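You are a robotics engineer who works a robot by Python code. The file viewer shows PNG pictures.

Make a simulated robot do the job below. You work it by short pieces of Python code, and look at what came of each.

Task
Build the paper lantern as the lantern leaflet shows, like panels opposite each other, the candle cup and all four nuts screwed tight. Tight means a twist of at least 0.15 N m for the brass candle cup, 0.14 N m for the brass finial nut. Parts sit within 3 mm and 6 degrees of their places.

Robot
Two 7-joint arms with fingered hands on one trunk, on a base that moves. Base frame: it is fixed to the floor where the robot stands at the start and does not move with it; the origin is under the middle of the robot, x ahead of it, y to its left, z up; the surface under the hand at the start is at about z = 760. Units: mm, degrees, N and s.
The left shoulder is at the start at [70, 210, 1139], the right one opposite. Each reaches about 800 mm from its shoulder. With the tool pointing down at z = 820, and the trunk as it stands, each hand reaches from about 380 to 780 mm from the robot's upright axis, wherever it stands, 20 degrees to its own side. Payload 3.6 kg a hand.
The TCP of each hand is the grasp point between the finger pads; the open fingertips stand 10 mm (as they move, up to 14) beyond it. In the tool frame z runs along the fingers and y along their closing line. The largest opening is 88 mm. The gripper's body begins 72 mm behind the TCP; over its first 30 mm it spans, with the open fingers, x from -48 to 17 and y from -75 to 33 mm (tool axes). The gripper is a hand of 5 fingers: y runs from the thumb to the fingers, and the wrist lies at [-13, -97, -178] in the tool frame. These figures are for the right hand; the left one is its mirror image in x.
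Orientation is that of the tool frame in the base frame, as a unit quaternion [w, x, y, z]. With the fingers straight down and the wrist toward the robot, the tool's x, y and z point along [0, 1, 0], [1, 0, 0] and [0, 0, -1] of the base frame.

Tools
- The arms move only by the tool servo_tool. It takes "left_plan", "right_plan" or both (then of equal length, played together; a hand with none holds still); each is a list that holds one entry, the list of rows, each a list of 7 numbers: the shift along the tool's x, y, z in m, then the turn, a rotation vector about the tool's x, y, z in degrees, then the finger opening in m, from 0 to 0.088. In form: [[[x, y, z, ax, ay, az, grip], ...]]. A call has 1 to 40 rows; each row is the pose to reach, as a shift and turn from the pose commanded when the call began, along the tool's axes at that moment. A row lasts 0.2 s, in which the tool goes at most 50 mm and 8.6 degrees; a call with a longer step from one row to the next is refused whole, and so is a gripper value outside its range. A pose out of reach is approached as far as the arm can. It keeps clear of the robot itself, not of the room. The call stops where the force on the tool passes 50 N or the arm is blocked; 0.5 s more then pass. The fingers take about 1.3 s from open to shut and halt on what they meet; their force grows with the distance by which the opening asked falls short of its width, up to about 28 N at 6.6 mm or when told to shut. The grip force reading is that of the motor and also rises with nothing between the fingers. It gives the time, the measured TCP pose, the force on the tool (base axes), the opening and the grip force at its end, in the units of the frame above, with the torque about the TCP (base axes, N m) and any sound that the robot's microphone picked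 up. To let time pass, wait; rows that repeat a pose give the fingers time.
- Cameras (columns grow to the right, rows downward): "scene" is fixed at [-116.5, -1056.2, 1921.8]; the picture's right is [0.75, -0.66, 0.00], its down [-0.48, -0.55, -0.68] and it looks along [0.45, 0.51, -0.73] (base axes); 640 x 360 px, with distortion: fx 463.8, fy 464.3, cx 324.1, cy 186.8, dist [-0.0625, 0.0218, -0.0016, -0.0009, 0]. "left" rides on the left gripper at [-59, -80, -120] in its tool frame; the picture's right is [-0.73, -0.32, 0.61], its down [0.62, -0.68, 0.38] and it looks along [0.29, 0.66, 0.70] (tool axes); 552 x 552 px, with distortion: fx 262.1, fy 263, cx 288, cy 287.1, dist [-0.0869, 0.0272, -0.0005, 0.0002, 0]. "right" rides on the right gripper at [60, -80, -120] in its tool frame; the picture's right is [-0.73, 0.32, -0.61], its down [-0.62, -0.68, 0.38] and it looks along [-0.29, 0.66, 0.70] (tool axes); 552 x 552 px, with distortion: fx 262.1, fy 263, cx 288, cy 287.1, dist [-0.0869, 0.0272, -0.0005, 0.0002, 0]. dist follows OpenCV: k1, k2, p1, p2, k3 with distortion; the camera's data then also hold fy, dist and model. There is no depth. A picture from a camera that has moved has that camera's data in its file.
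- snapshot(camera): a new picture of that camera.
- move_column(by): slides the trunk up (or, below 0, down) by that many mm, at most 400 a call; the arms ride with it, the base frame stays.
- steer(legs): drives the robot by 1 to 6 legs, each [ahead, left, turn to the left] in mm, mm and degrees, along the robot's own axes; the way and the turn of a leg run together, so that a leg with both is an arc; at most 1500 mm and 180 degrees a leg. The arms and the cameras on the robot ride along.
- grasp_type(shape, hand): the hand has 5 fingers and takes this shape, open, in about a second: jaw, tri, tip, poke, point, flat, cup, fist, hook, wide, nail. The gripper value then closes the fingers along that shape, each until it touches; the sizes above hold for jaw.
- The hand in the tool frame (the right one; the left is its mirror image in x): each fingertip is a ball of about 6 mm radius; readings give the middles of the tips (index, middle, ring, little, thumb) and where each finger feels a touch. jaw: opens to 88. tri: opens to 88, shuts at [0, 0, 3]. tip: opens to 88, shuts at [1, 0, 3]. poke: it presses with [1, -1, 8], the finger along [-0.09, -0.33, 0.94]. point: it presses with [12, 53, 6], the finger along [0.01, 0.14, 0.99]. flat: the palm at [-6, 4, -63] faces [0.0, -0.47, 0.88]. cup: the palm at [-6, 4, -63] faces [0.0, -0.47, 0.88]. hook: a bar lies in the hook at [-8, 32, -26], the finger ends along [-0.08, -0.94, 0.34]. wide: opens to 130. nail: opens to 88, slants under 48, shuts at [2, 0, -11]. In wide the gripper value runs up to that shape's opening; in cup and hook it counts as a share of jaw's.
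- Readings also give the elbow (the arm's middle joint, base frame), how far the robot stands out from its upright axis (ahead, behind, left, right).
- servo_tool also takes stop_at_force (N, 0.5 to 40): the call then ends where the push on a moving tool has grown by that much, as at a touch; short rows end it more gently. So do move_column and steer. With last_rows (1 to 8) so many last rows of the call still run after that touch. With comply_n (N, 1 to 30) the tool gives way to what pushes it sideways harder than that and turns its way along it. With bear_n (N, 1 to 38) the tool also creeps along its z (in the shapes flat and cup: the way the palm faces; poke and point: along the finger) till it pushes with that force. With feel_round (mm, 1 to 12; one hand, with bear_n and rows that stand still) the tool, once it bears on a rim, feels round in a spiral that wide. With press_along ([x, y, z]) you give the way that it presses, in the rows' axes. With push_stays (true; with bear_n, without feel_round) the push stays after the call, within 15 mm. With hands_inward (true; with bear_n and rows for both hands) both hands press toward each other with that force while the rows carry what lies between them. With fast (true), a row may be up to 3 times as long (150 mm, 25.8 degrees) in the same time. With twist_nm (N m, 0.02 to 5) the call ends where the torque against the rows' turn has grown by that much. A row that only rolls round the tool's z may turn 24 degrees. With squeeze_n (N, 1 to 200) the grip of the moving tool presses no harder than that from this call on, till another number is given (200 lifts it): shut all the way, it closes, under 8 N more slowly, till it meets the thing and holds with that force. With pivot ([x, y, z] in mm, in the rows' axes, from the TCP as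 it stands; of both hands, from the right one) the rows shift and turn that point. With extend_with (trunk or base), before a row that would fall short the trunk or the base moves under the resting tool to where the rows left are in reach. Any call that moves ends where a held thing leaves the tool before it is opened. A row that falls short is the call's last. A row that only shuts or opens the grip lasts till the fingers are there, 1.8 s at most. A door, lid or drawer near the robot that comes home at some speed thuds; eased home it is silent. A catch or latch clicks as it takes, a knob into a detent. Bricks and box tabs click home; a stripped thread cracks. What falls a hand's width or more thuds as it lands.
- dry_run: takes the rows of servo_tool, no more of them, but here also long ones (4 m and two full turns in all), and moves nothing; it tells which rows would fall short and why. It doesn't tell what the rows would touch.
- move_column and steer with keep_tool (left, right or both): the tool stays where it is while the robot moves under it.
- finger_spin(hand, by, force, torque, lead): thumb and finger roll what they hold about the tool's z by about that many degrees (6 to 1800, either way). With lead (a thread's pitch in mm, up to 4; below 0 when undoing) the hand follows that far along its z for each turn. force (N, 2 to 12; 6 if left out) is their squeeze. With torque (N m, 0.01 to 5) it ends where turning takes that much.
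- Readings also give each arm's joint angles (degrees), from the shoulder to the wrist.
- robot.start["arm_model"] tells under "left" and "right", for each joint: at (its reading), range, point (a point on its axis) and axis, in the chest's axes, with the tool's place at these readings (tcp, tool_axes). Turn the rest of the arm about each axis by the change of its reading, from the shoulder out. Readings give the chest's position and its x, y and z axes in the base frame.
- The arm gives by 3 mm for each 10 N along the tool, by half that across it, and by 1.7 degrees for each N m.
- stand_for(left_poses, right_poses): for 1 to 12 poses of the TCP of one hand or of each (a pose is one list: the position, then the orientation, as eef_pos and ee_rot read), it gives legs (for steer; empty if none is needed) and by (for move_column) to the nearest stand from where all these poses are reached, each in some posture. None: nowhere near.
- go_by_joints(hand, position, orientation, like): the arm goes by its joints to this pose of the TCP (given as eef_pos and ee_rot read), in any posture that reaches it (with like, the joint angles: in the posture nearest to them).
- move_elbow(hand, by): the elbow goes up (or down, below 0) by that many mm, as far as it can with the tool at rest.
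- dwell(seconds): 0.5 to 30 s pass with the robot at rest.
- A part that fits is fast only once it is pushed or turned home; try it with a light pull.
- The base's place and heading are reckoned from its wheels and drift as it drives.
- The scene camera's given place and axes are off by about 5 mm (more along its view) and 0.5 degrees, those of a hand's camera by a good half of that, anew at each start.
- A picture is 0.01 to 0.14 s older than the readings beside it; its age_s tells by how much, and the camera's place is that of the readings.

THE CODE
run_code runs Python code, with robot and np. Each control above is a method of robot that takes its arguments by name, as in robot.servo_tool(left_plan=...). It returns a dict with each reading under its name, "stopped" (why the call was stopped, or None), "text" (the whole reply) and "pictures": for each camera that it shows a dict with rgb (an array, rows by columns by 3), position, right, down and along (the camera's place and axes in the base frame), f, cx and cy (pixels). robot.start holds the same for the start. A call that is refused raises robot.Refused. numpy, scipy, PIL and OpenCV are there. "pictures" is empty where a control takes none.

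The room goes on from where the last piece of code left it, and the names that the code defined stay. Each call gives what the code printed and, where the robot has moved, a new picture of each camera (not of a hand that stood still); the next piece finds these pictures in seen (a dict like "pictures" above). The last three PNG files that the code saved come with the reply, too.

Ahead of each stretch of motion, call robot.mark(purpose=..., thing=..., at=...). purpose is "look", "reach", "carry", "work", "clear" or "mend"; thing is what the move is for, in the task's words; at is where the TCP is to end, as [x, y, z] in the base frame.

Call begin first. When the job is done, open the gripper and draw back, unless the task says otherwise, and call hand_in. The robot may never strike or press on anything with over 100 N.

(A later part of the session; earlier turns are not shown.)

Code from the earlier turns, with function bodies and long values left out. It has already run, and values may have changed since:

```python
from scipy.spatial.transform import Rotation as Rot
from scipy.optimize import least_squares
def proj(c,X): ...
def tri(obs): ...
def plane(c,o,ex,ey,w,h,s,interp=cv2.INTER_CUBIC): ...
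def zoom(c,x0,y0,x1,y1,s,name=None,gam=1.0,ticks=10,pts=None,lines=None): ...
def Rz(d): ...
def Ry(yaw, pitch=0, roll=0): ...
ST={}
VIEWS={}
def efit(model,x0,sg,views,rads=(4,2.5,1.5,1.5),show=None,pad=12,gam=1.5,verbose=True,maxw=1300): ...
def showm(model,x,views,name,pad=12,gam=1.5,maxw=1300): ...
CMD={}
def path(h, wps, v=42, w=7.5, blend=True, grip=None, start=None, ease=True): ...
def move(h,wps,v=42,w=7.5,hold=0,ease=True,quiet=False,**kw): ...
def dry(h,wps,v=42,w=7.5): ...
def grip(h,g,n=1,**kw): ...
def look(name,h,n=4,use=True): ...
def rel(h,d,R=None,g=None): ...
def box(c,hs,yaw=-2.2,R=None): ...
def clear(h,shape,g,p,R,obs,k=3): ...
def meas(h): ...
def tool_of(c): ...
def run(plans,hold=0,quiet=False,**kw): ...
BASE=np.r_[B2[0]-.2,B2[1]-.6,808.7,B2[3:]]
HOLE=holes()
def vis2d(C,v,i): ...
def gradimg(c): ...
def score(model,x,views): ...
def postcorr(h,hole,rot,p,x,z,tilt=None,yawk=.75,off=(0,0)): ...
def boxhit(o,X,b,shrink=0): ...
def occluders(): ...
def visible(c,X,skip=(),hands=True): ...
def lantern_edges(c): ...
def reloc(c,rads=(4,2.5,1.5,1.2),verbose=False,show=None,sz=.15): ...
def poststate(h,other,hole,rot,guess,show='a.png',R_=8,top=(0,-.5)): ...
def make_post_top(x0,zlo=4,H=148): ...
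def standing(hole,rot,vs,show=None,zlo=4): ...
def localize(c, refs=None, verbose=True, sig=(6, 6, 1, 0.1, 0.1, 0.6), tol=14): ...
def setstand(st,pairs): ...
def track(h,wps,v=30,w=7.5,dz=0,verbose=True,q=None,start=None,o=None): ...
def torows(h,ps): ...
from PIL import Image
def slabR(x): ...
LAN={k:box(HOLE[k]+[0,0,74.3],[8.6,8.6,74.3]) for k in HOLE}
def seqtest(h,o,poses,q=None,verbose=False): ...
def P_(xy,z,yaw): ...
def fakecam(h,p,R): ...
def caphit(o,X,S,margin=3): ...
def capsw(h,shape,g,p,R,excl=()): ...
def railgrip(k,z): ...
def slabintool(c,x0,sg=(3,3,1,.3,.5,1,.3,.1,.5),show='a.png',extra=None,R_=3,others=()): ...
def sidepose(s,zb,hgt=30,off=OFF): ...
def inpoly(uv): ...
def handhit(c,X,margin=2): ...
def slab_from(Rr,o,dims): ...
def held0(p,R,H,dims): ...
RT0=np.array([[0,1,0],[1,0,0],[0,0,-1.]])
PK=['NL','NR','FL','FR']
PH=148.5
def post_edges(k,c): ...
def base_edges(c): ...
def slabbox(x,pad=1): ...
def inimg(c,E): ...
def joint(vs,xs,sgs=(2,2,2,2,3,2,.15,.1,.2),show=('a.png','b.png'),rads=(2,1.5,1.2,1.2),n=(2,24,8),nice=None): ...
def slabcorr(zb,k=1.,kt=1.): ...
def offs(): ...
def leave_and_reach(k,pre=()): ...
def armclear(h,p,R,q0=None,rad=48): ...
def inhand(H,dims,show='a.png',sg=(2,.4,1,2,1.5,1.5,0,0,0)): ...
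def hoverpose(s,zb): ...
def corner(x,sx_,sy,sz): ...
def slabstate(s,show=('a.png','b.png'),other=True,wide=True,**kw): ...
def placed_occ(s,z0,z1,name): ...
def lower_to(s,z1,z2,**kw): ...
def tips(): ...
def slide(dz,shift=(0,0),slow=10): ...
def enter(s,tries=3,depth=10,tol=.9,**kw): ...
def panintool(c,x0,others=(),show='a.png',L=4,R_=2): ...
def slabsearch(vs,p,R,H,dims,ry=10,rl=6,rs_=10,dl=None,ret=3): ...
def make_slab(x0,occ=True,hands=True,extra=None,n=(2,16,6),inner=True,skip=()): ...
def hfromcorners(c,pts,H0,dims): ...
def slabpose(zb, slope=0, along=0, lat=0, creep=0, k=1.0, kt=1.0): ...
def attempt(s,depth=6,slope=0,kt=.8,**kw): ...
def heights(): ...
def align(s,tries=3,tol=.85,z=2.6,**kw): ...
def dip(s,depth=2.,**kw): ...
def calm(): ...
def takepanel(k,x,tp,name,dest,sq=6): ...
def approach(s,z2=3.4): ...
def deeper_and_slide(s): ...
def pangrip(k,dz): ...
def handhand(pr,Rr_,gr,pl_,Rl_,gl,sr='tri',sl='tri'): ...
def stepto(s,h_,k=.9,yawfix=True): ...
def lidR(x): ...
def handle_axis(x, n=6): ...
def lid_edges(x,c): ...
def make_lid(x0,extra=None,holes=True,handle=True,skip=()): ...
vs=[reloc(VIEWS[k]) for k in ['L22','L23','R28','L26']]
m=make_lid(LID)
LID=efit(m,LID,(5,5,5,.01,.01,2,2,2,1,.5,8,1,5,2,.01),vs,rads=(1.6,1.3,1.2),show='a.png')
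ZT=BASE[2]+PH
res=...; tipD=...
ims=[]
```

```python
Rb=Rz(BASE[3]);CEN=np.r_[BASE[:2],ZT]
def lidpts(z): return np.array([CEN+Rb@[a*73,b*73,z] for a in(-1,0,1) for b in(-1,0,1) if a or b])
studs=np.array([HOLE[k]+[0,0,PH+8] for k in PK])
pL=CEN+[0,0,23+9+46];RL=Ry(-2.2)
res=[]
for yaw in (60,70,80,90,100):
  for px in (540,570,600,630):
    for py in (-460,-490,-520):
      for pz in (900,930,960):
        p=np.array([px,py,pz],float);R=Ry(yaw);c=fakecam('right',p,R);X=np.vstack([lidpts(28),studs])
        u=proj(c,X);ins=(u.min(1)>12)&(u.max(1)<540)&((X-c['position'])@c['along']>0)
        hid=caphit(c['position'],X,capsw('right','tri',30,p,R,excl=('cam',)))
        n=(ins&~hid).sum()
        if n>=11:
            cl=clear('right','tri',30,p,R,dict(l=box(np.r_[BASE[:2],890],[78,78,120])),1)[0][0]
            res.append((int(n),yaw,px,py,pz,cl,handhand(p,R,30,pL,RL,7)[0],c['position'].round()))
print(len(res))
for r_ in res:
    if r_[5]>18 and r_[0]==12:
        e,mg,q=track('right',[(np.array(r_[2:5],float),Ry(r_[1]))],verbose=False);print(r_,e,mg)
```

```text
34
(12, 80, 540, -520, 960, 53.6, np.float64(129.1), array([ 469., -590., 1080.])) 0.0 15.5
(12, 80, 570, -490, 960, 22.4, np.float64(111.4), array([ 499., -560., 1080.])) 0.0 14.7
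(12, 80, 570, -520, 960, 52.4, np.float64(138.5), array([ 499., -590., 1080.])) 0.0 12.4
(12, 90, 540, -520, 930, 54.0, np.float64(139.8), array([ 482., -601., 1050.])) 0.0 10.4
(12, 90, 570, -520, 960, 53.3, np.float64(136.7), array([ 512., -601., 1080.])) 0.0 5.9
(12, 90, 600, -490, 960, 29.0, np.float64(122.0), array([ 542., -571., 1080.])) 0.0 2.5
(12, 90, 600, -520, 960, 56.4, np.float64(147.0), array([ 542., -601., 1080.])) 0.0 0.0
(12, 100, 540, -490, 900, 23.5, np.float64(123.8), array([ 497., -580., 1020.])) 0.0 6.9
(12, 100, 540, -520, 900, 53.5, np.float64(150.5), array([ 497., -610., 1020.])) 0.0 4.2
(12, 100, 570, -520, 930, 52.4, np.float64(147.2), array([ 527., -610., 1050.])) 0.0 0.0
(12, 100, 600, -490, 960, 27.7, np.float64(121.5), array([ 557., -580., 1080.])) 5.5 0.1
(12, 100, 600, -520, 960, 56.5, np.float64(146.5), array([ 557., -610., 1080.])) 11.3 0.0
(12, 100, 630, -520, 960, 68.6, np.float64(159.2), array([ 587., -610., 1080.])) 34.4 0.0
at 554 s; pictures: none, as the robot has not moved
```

```python
pO,RO=np.array([570,-505,960.]),Ry(80)
p0,R0c=CMD['right']
wr=[(p0+[0,0,50],R0c,18),(np.array([535,-430,1012.]),Ry(84),26),(np.array([562,-495,990.]),RO,30),(pO,RO,30)]
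HB=LID[:3]+[0,0,LID[10]];RLid=Ry(LID[5])
wl=[(HB+[-15,-22,62],Ry(-15,1),30),(HB+[0,0,24],RLid,28)]
obs=dict(l=box(np.r_[BASE[:2],865],[67,67,92]),**{k:box(HOLE[k]+[0,0,160],[3,3,10]) for k in HOLE})
for p,R,g in path('right',wr,v=30,start=(p0+[0,0,18],R0c)): print(p.round(),clear('right','tri',g,p,R,obs,1))
print(track('right',wr,verbose=False),track('left',wl+[(HB,RLid)],verbose=False))
pl=CEN+[0,0,23+9+46]
print(track('left',wl+[(HB,RLid),(HB+[0,0,30],RLid),(np.array([540,-150,1045.]),RLid),(pl,RLid),(pl-[0,0,23],RLid)],verbose=False))
```

```text
[ 496. -280.  987.] [(20.6, 'l', 'thumb')]
[ 498. -288. 1007.] [(40.1, 'l', 'thumb')]
[ 505. -314. 1008.] [(41.2, 'l', 'thumb')]
[ 512. -341. 1009.] [(42.2, 'l', 'thumb')]
[ 519. -367. 1010.] [(37.5, 'FR', 'thumb')]
[ 526. -394. 1011.] [(31.2, 'FR', 'f1')]
[ 532. -420. 1012.] [(23.7, 'FR', 'f1')]
[ 541. -445. 1007.] [(27.9, 'FR', 'f1')]
[ 551. -469.  999.] [(41.6, 'FR', 'f0')]
[ 561. -494.  990.] [(56.8, 'FR', 'f0')]
[ 567. -501.  971.] [(55.4, 'FR', 'f0')]
[ 570. -505.  960.] [(56.9, 'FR', 'f0')]
(np.float64(0.0), np.float64(13.7), array([ 67,  35, -77,  57, 111, -67, -77])) (np.float64(0.0), np.float64(29.8), array([ 38,  45, -65,  85,  23, -49,  59]))
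(np.float64(0.0), np.float64(8.5), array([  98,    8, -119,  103,   53,  -72,  114]))
at 554 s; pictures: none, as the robot has not moved
```

```python
robot.mark(purpose='clear',thing='blue panel',at=list(map(float,p0+[0,0,18])))
r=grip('right',15,squeeze_n=200)
r=move('right',[rel('right',[0,0,18])],v=6,ease=False,stop_at_force=3)
if not r['stopped']:
    robot.mark(purpose='reach',thing='top frame',at=list(map(float,HB)))
    r=run({'right':path('right',wr,v=28),'left':path('left',wl,v=16,w=5.5)})
    cR=look('R37','right');cL=look('L37','left')
    m=make_lid(LID);x=efit(m,LID,(5,5,5,.01,.01,2,.3,.3,1,.3,2,.3,3,1,.01),[cL],rads=(4,2.5,1.5,1.2),show='a.png')
    p,R=tool_of(cL);print('handle in tool',R.T@(x[:3]+[0,0,x[10]]-p),np.degrees(np.arctan2(*(R.T@lidR(x)[:,1])[[1,0]])))
    c=reloc(cR,verbose=True,show='b.png')
```

```text
t 555.3 stopped: None {}
right pos [ 495.91 -280.26  956.74] dcmd [-0.11 -0.2  -0.3 ] drot [-0.22  0.22 -0.12] F [-0.2, 0.1, -0.3] M [0.0, -0.02, -0.01] w 16.4 gf 0.0 
   q [75.7, 24.2, -100.7, 83.2, 113.2, -42.1, -55.4] elbow [314.9, -597.6, 1223.0]
  | left_mean force: [0.12, 0.06, 0.18]
  | right_mean force: [0.37, -0.18, 0.37]
  | right joints allow a turn about the tool's z of: [20.0, -60.0]
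t 556.6 stopped: None {}
right pos [ 496.91 -279.46  973.34] dcmd [ 0.88  0.6  -1.7 ] drot [-0.22  0.22 -0.12] F [-0.6, -1.0, -0.4] M [0.02, -0.02, -0.02] w 16.4 gf 0.0 
   q [77.4, 24.9, -100.0, 84.8, 113.1, -43.3, -53.6] elbow [318.2, -600.4, 1231.7]
  | right joints allow a turn about the tool's z of: [20.0, -60.0]
t 560.5 stopped: None {}
right pos [ 569.36 -504.88  959.92] dcmd [-0.64  0.12 -0.08] drot [0.02 0.11 0.04] F [0.6, 0.4, 0.1] M [0.03, 0.0, 0.01] w 31.6 gf 0.1 
   q [74.6, 36.0, -93.7, 58.5, 124.3, -60.7, -80.0] elbow [280.3, -650.7, 1229.1]
left pos [600.46 -51.9  864.37] dcmd [-0.63  1.3  -1.26] drot [ 0.33 -0.01 -0.16] F [-1.0, 0.6, -0.4] M [0.03, 0.0, 0.0] w 29.3 gf 0.1 
   q [50.0, 50.2, -80.7, 88.9, 27.2, -47.6, 67.4] elbow [309.2, 148.1, 1164.3]
  | left joints allow a turn about the tool's z of: [30.0, -110.0]
  | right joints allow a turn about the tool's z of: [40.0, -20.0]
fit [599.4  -55.34 796.67  -0.01  -0.    -2.29  72.67  45.13  10.9    3.65  44.08   3.69  19.78  59.01  58.01] sd [0.07 0.07 0.18 0.01 0.01 0.05 0.09 0.07 0.29 0.06 0.18 0.04 0.43 0.11 0.01] med res 0.13 n 129 / 129
handle in tool [-4.56 -1.48 22.96] -0.11392717859681173
fit [ 495.88 -337.33  808.76   -2.2 ] sd [0.15 0.12 0.15 0.12] med res 0.31 n 78 / 83
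at 561 s; pictures: scene, right, left, a.png, b.png
```

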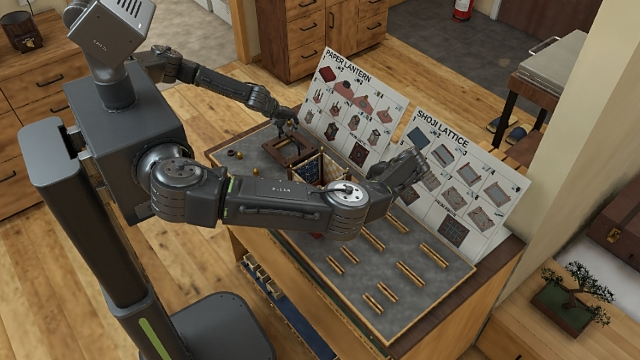

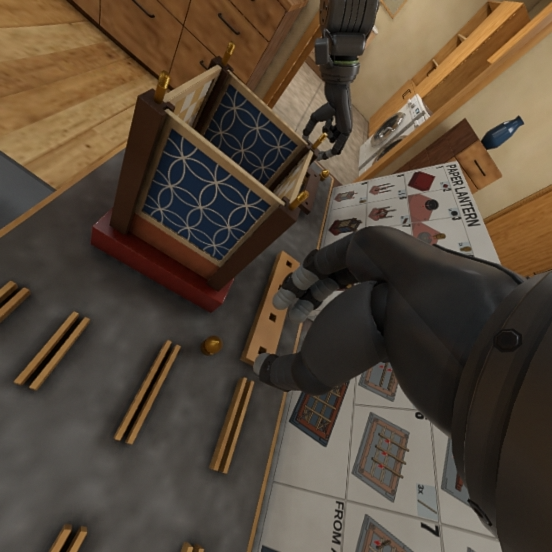

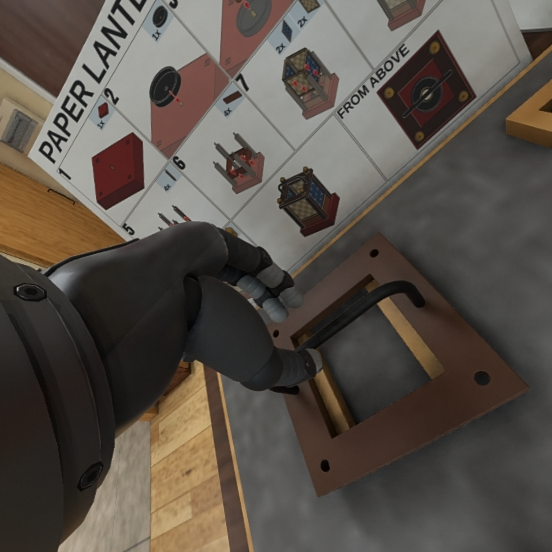

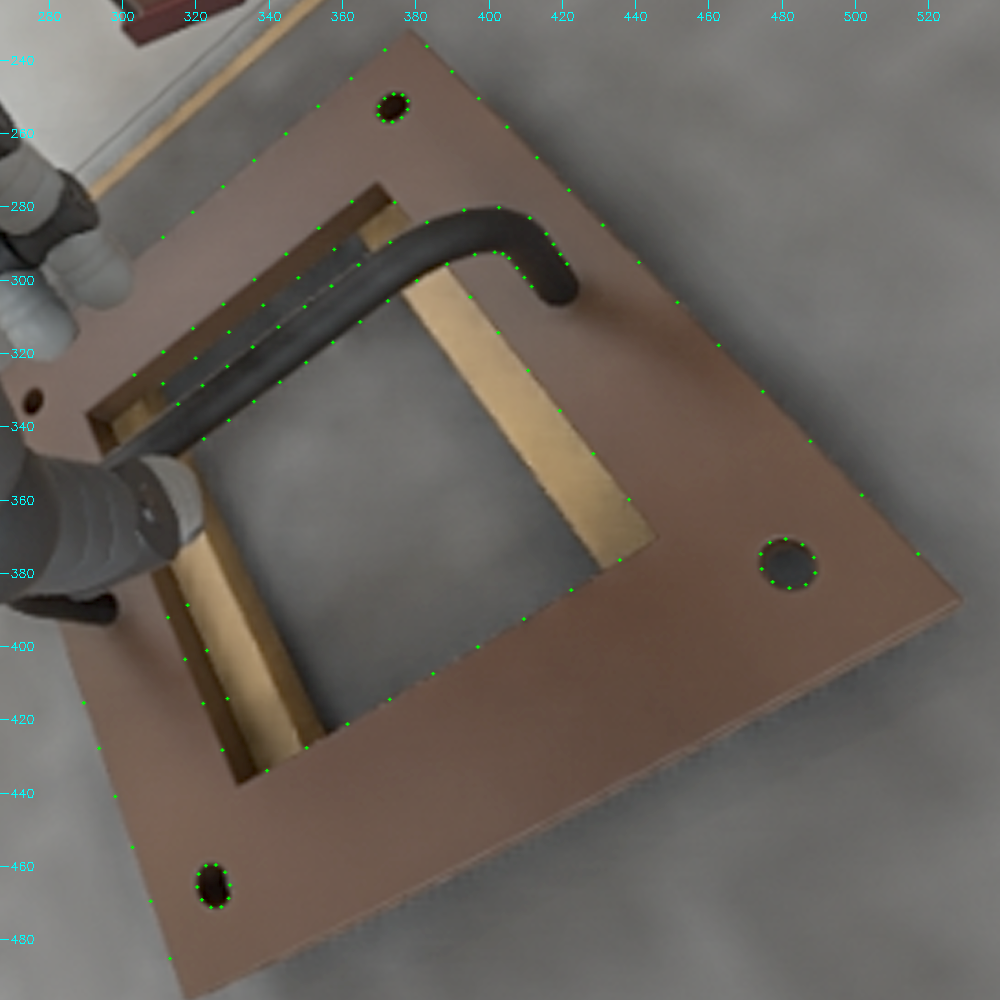

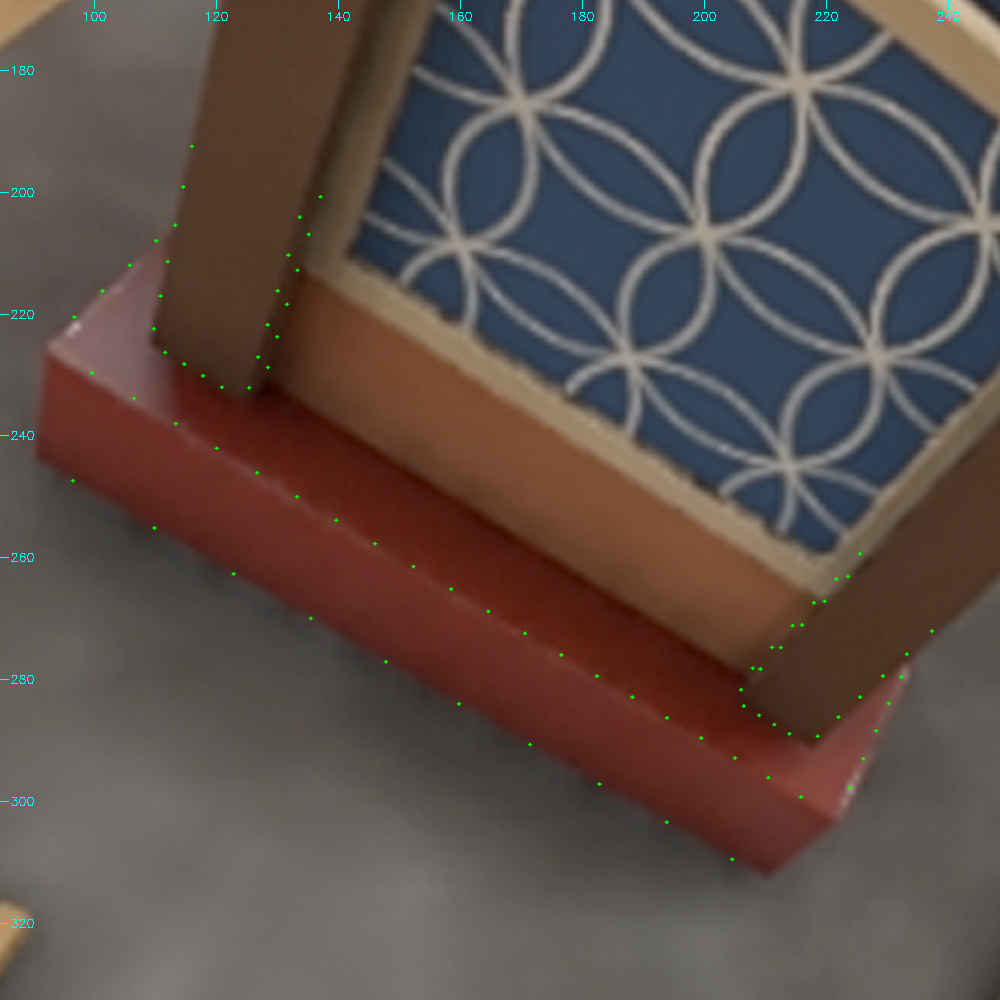

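```python
n=np.array([1,0,-.58]);Rb=Rz(-2.2)
up=Rb@np.array([.58,0,1]);up/=np.linalg.norm(up);ex=Rb@np.array([0,-1,0.])
o=np.array([728.,70,772])+up*230
im=plane(cL,o,ex,-up,330,230,4.5);Image.fromarray((255*(im/255.)**(1/1.7)).astype(np.uint8)).save('a.png')
zoom(cR,140,30,340,230,5.5,'b.png',1.4,20)
```

```text
at 561 s; pictures: a.png, b.png
```

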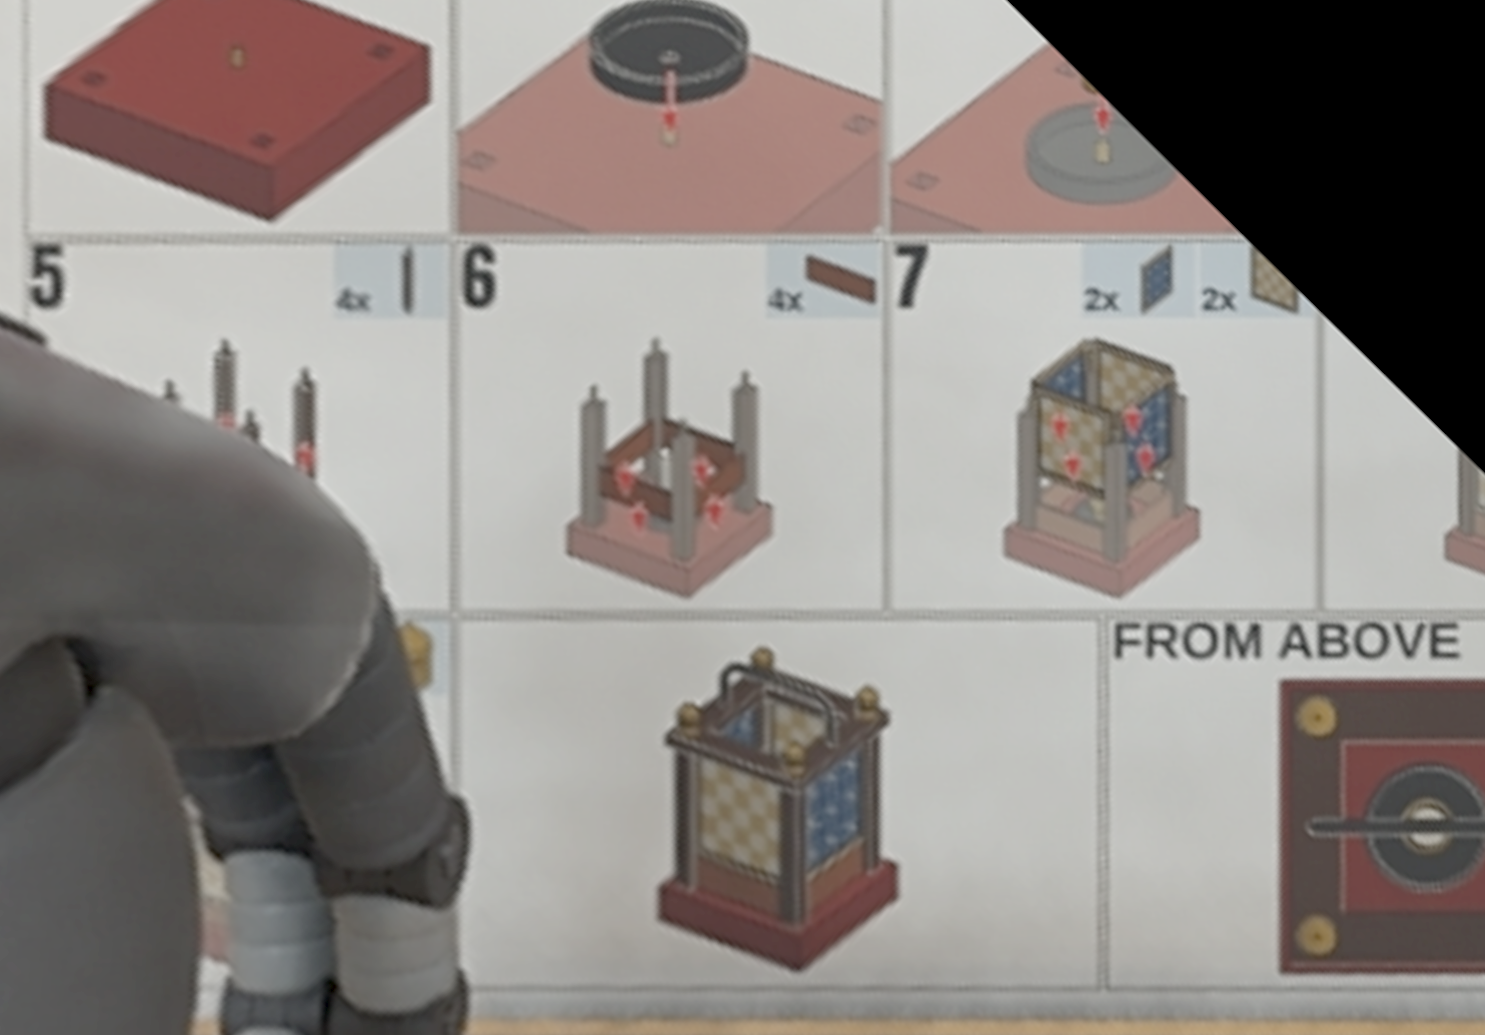

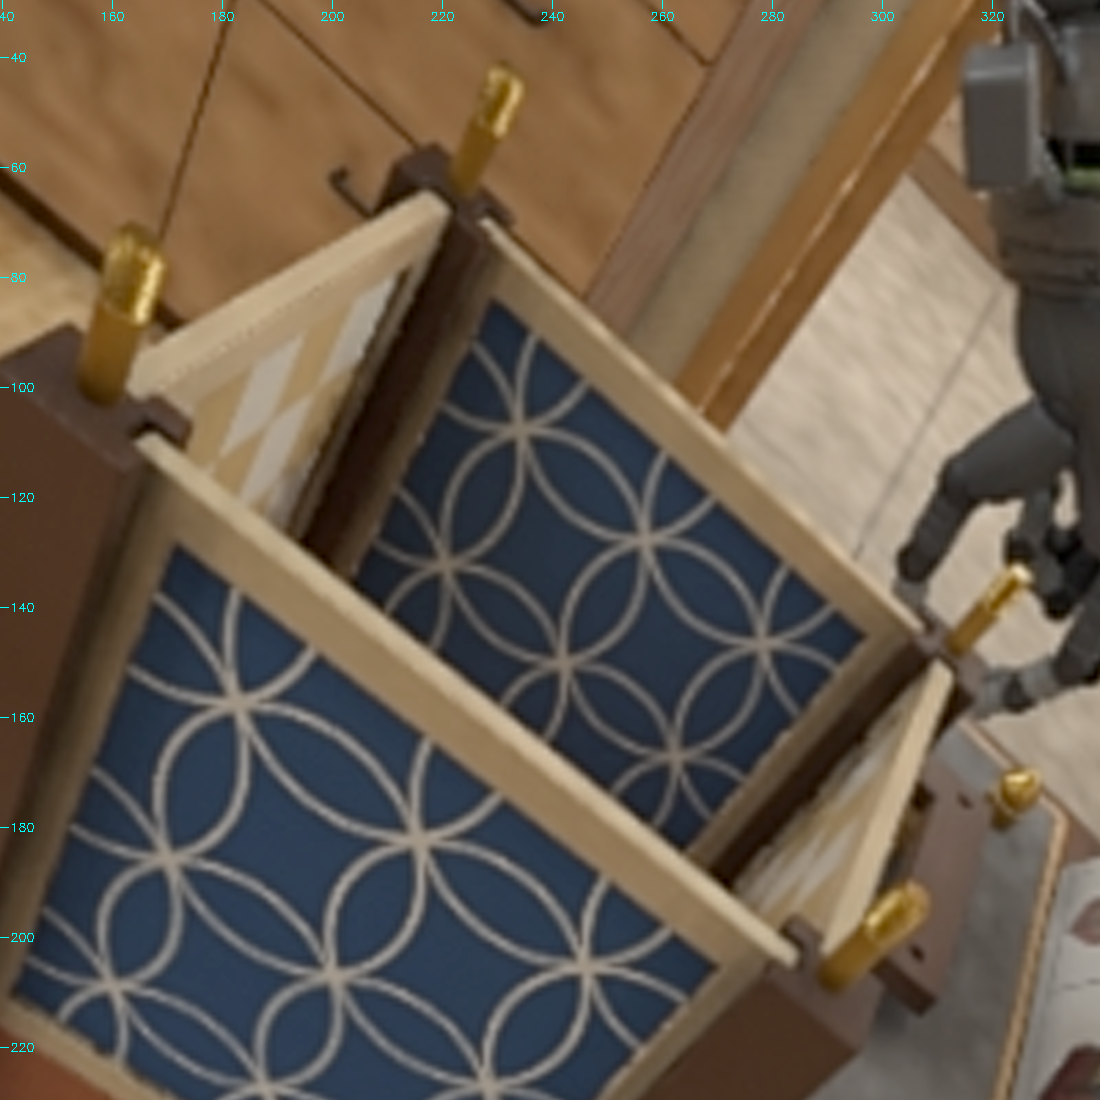

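```python
LID=x.copy();LID[8]=10.3
def lidintool(c,x0,show=None,rads=(4,2.5,1.5,1.2),free=False):
    m=make_lid(x0);x=efit(m,x0,(5,5,5,3 if free else .01,3 if free else .01,3)+(0,)*9,[c],rads=rads,show=show,verbose=False)
    p,R=tool_of(c);hb=R.T@(x[:3]+lidR(x)[:,2]*x[10]-p);print('lid',x[:6],'handle in tool',hb,'rot',Rot.from_matrix(R.T@lidR(x)@RT0.T).as_rotvec(degrees=True));return x,hb
x,hb=lidintool(cL,LID)
d=CMD['left'][1]@(hb-[0,-.5,1])+(meas('left')[0]-CMD['left'][0])*[.5,.5,0]
r=move('left',[rel('left',d*[1,1,.45],g=22),rel('left',d,g=17)],v=8,stop_at_force=3)
cL=look('tmpl','left',use=False);x,hb=lidintool(cL,LID,'a.png')
```

```text
lid [599.39 -55.34 796.65  -0.01  -0.    -2.29] handle in tool [-4.55 -1.49 22.97] rot [-0.03 -0.51 -0.11]
t 562.3 stopped: None {}
left pos [599.77 -56.79 841.47] dcmd [ 0.16  0.26 -2.19] drot [ 0.33 -0.01 -0.16] F [0.1, 0.5, -0.2] M [0.0, -0.02, 0.02] w 14.7 gf 0.0 
   q [47.9, 47.7, -80.6, 85.5, 24.6, -45.9, 68.7] elbow [308.8, 137.2, 1152.5]
  | left joints allow a turn about the tool's z of: [30.0, -110.0]
lid [599.18 -55.1  797.66  -0.01  -0.    -2.2 ] handle in tool [ 1.92 -0.2   1.16] rot [-0.15 -0.62 -0.07]
at 562 s; pictures: scene, left, a.png
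```

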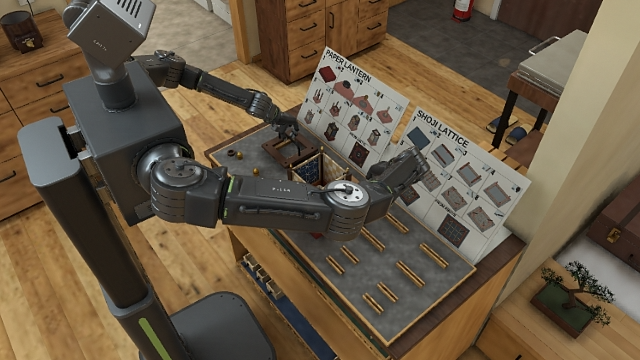

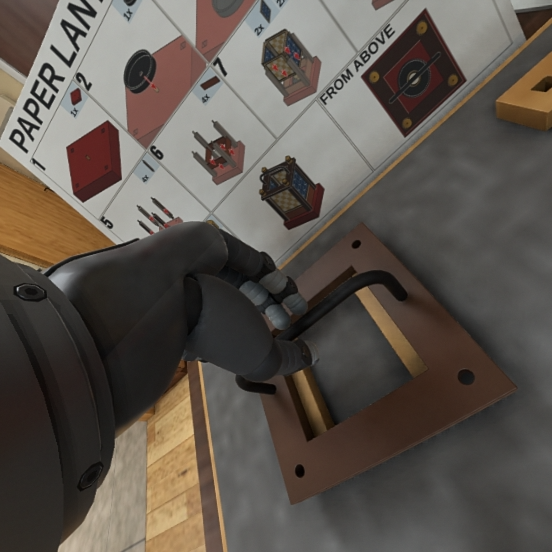

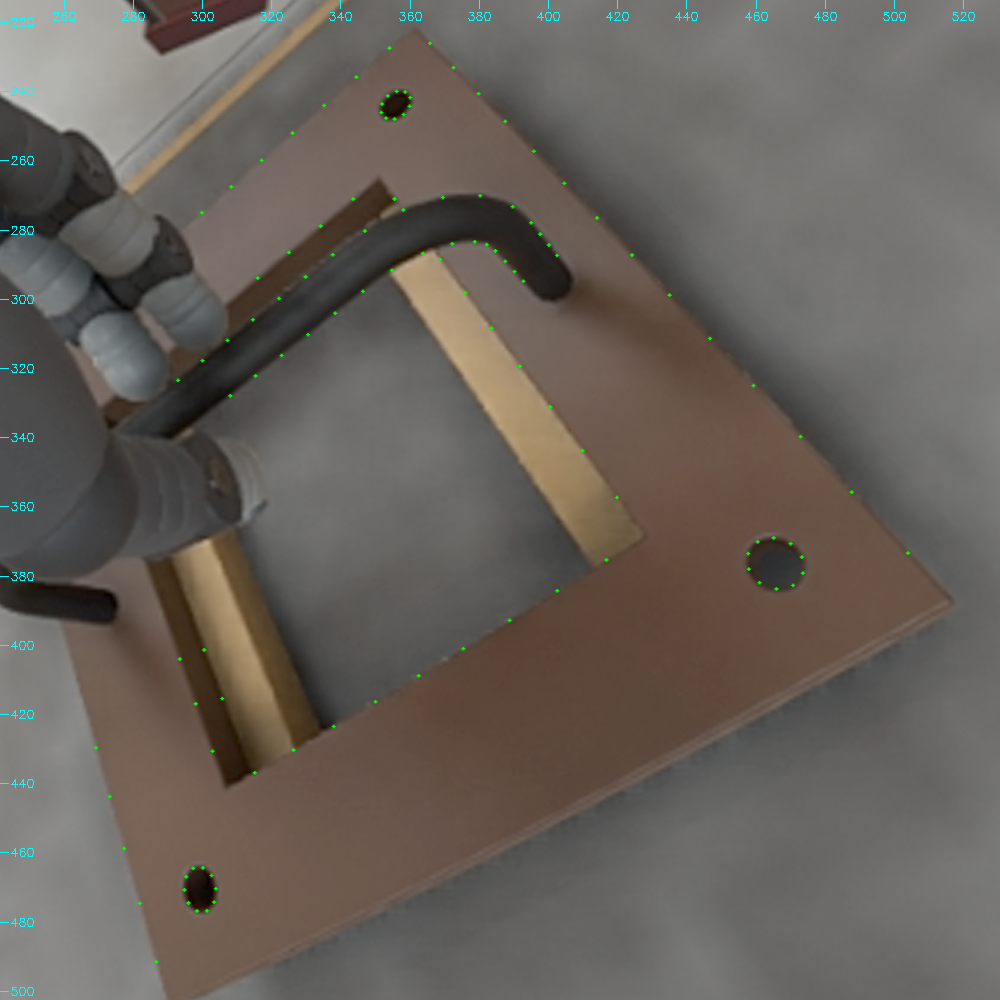

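```python
def tips(h='right'): return np.array(ST[h+'_fingertips'])[[0,1,4]]
d=CMD['left'][1]@np.array([1.2,0,0])
r=run({'left':[rel('left',d,g=12),rel('left',d,g=0)]},squeeze_n=10);print(tips('left').tolist())
if ST['left_gripper_force']<3: r=grip('left',0);print(tips('left').tolist())
robot.mark(purpose='carry',thing='top frame',at=list(map(float,CEN+[0,0,55])))
r=move('left',[rel('left',[0,0,20])],v=5,stop_at_force=6,ease=False);print(tips('left').tolist())
cL=look('tmpl','left',use=False);p,R=tool_of(cL);x0=x.copy();x0[:3]=p+R@[0,0,1]-[0,0,x[10]]
x,hb=lidintool(cL,x0,'a.png',rads=(8,5,3,1.5,1.2),free=True)
```

```text
t 564.7 stopped: None {}
left pos [599.27 -55.6  842.97] dcmd [-0.39  0.26 -0.69] drot [ 0.41  0.07 -0.16] F [0.4, -0.4, 0.2] M [0.01, 0.02, 0.01] w 2.4 gf 9.4 
   q [47.9, 47.9, -80.6, 85.5, 24.7, -45.8, 68.5] elbow [308.8, 137.2, 1152.5]
  | left_touch: [[-5.3, 1.7, -3.5], -, -, -, [-0.4, -1.2, -2.6]]
  | left joints allow a turn about the tool's z of: [30.0, -110.0]
[[-6.9, 3.8, 2.3], [8.3, 2.3, 1.9], [0.5, -3.8, 1.4]]
t 566.2 stopped: None {}
left pos [600.36 -53.3  861.77] dcmd [ 0.7   2.56 -1.89] drot [0.41 0.07 0.  ] F [-0.2, -0.5, -0.9] M [0.03, -0.02, -0.02] w 1.7 gf 10.1 
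   q [49.2, 49.7, -79.9, 88.9, 26.5, -48.0, 67.4] elbow [306.8, 149.2, 1163.3]
  | left_touch: [[-6.1, 2.1, -2.6], -, -, -, [-0.8, -0.1, -2.3]]
  | left joints allow a turn about the tool's z of: [30.0, -110.0]
[[-8.4, 3.7, 2.6], [7.7, 2.9, 2.4], [-0.2, -2.8, 2.0]]
lid [597.75 -54.23 818.96  -9.15  -2.55  -6.63] handle in tool [ 6.57 -3.59 -0.93] rot [-2.27 -9.77  4.39]
at 566 s; pictures: scene, left, a.png
```

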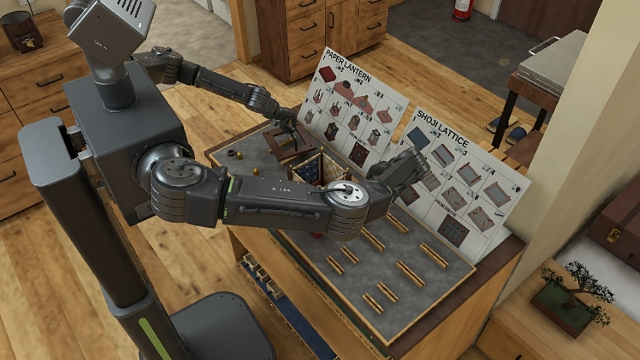

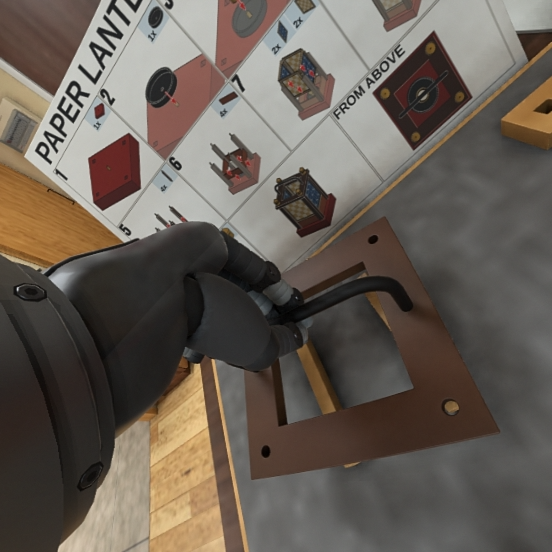

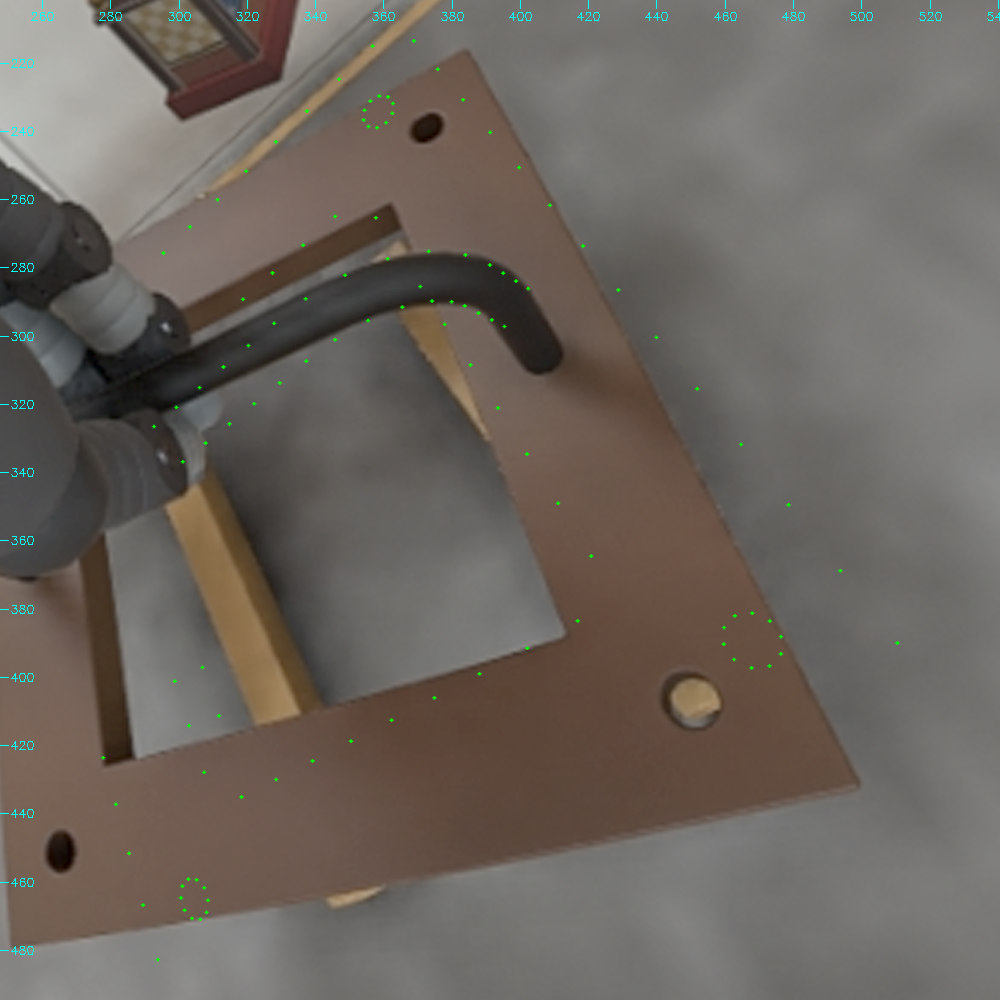

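```python
def lidfrompts(c,obs,x0):
    L=np.array([o[0] for o in obs],float);U=np.array([o[1] for o in obs],float)
    def f(y):
        x=x0.copy();x[:6]=y;return (proj(c,L@lidR(x).T+x[:3])-U).ravel()
    s=least_squares(f,x0[:6]);x=x0.copy();x[:6]=s.x;print('res',np.abs(s.fun).max().round(2));return x
h_=58;o_=LID[6]
x=lidfrompts(cL,[((h_,-h_,0),(372.5,239)),((-h_,-h_,0),(450.5,407)),((-h_,h_,0),(265.5,451)),((o_,-o_,0),(385,216)),((-o_,-o_,0),(499.5,431.5)),((-o_,o_,0),(250.5,479))],x0)
x,hb=lidintool(cL,x,'a.png',rads=(2.5,1.5,1.2),free=True)
print(np.array(ST['left_fingertips']))
zoom(cL,230,250,350,380,8,'b.png',1.8)
```

```text
res 0.64
lid [602.52 -52.06 826.12   3.2    0.67 -15.21] handle in tool [-0.65  2.44 -8.71] rot [ 0.19  2.74 12.97]
[[ -8.4   3.7   2.6]
 [  7.7   2.9   2.4]
 [ 21.5  -4.  -54.6]
 [ 30.8  -4.5 -59.2]
 [ -0.2  -2.8   2. ]]
at 566 s; pictures: a.png, b.png
```

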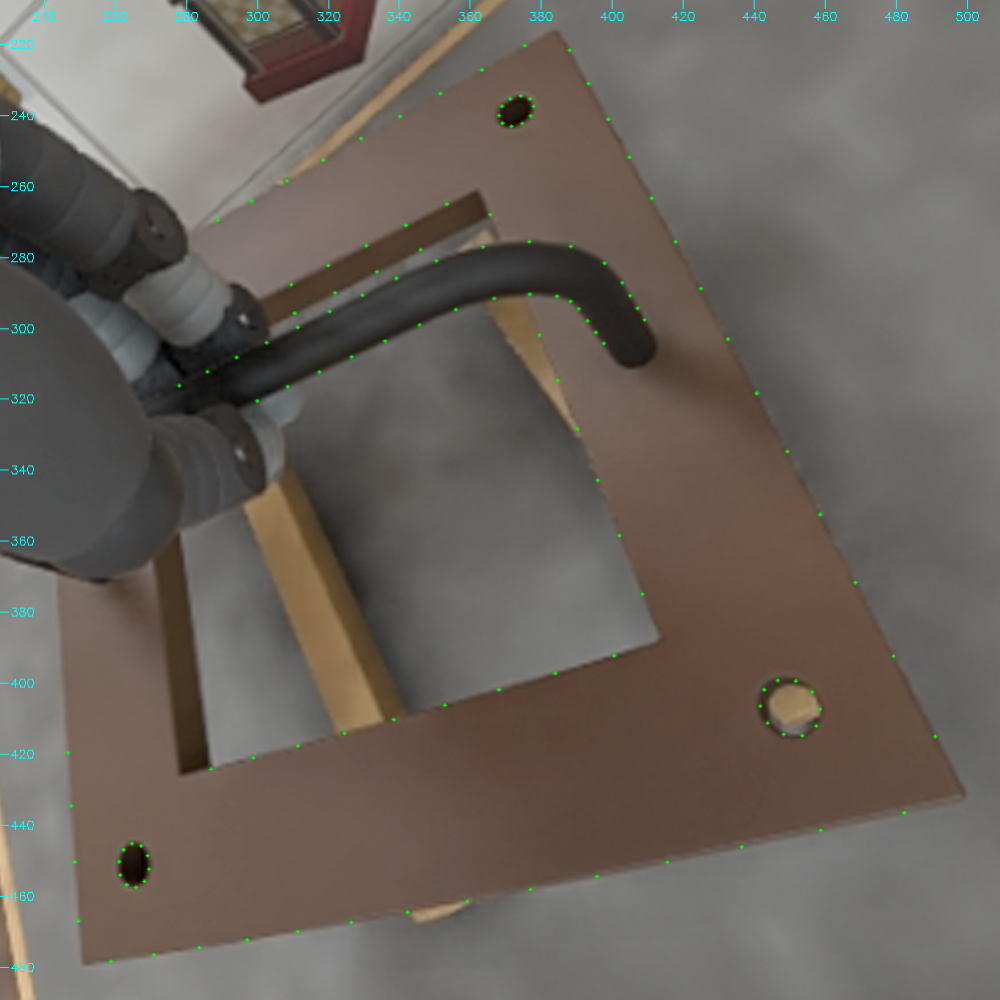

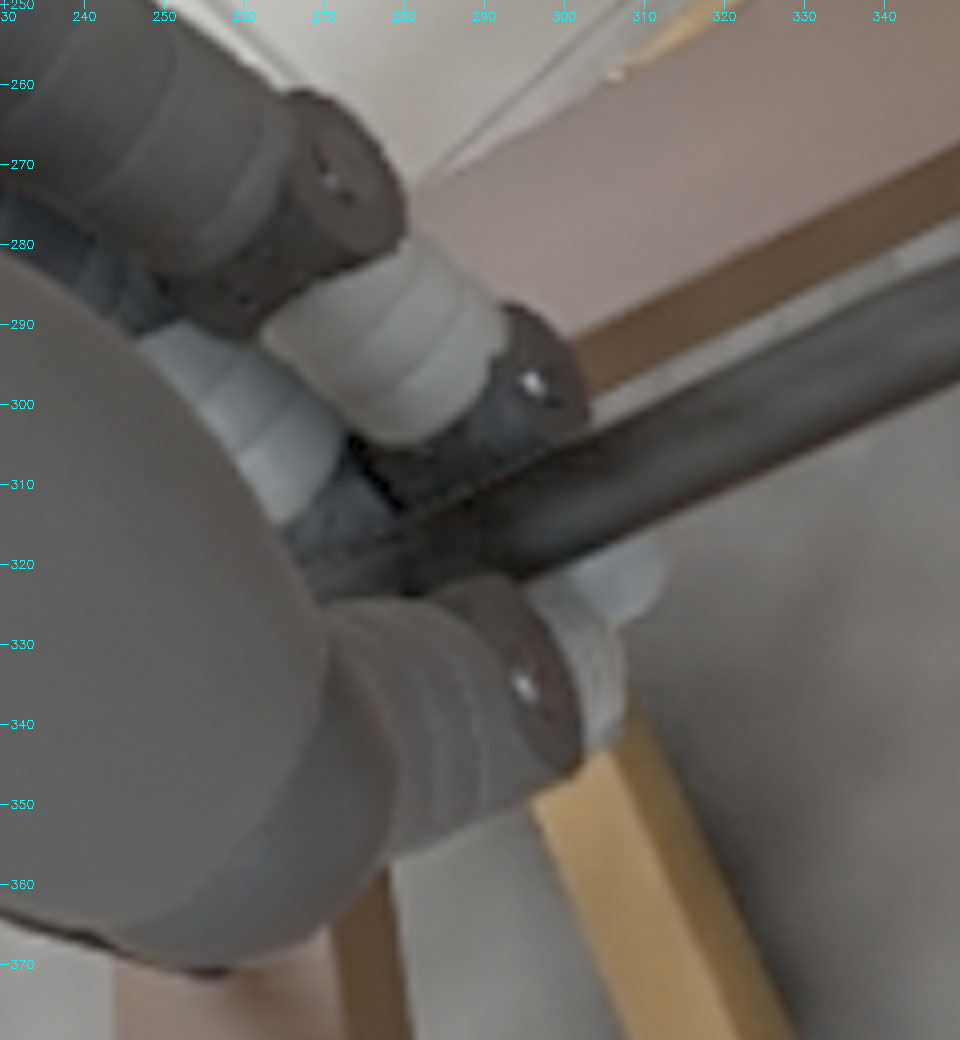

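```python
p,R=tool_of(cL);HL=(R.T@(x[:3]-p),R.T@lidR(x));LID[6:]=x[6:]
def lidpose(hb,HL_=None):
    # TCP pose for lid bottom hb over post tops
    H=HL_ or HL;R=Rz(BASE[3])@H[1].T;return CEN+[0,0,hb+LID[8]]-R@H[0],R
ph,Rh=lidpose(21+8);print(ph,Rot.from_matrix(Rh@Ry(0).T).as_rotvec(degrees=True))
p0,R0c=CMD['left']
wl=[(p0+[-4,-2,30],R0c),(np.array([560,-100,1000.]),Ry(4)),(np.array([530,-175,1046.]),Rh),(ph+[5,40,7],Rh),(ph,Rh)]
print(track('left',wl+[(ph-[0,0,30],Rh)],verbose=False));rr=dry('left',wl+[(ph-[0,0,30],Rh)],v=22,w=3)
print(handhand(*CMD['right'],30,ph,Rh,2),handhand(*CMD['right'],30,ph-[0,0,30],Rh,2))
```

```text
[ 494.48 -338.61 1031.86] [-2.74 -0.14 10.72]
(np.float64(0.0), np.float64(5.5), array([  99,    3, -122,  101,   57,  -75,  128]))
22 every row is in reach
left fingertips at the last pose, as now bent (base frame): [[496.0, -347.0, 996.0], [492.0, -332.0, 997.0], [482.0, -318.0, 1053.0], [481.0, -308.0, 1057.0], [488.0, -341.0, 998.0]]
(np.float64(127.6), 'f0', 'f0') (np.float64(121.3), 'f0', 'f0')
at 566 s; pictures: scene
```

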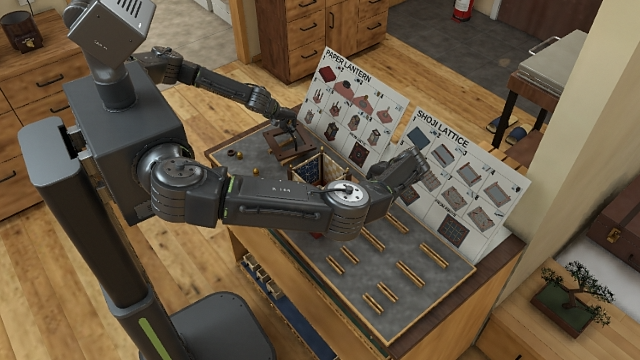

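```python
ph,Rh=lidpose(21+10)
wl=[(p0+[-4,-2,30],R0c),(np.array([560,-100,1000.]),Ry(4)),(np.array([530,-175,1047.]),Rh),(ph+[5,40,6],Rh),(ph,Rh)]
r=move('left',wl,v=20,w=3);print(tips('left').tolist())
cL=look('L38','left',use=False);cR=look('R38','right',use=False)
p,R=tool_of(cL);x0=LID.copy();x0[:3]=p+R@HL[0];Rl_=R@HL[1]
def lidx(o,Rl_):
    x=LID.copy();x[:3]=o;yaw=np.degrees(np.arctan2(Rl_[1,0]-Rl_[0,1],Rl_[0,0]+Rl_[1,1]));v=Rot.from_matrix(Rz(-yaw)@Rl_).as_rotvec(degrees=True);x[3:6]=v[0],v[1],yaw+v[2];return x
x0=lidx(x0[:3],Rl_)
x,hb=lidintool(cL,x0,None,rads=(4,2.5,1.5,1.2),free=True)
showm(make_lid(x),x,[cL,cR],'a.png',maxw=1700)
```

```text
t 571.9 stopped: None {}
left pos [ 489.94 -337.19 1030.93] dcmd [-4.54  1.43 -2.93] drot [ 0.4  -0.08 -0.19] F [0.0, -0.9, -1.0] M [0.01, 0.01, 0.02] w 1.7 gf 10.0 
   q [104.3, 4.7, -121.1, 104.9, 61.3, -75.3, 128.1] elbow [407.1, -85.1, 1362.5]
  | left joints allow a turn about the tool's z of: [180.0, -70.0]
[[-5.7, 2.8, 3.3], [7.7, 2.9, 2.4], [0.7, -1.8, -0.4]]
lid [ 494.9  -337.7   996.45    0.4    -0.93   -5.49] handle in tool [-0.56  2.89 -9.43] rot [-0.54  2.48 15.97]
at 572 s; pictures: scene, left, a.png
```

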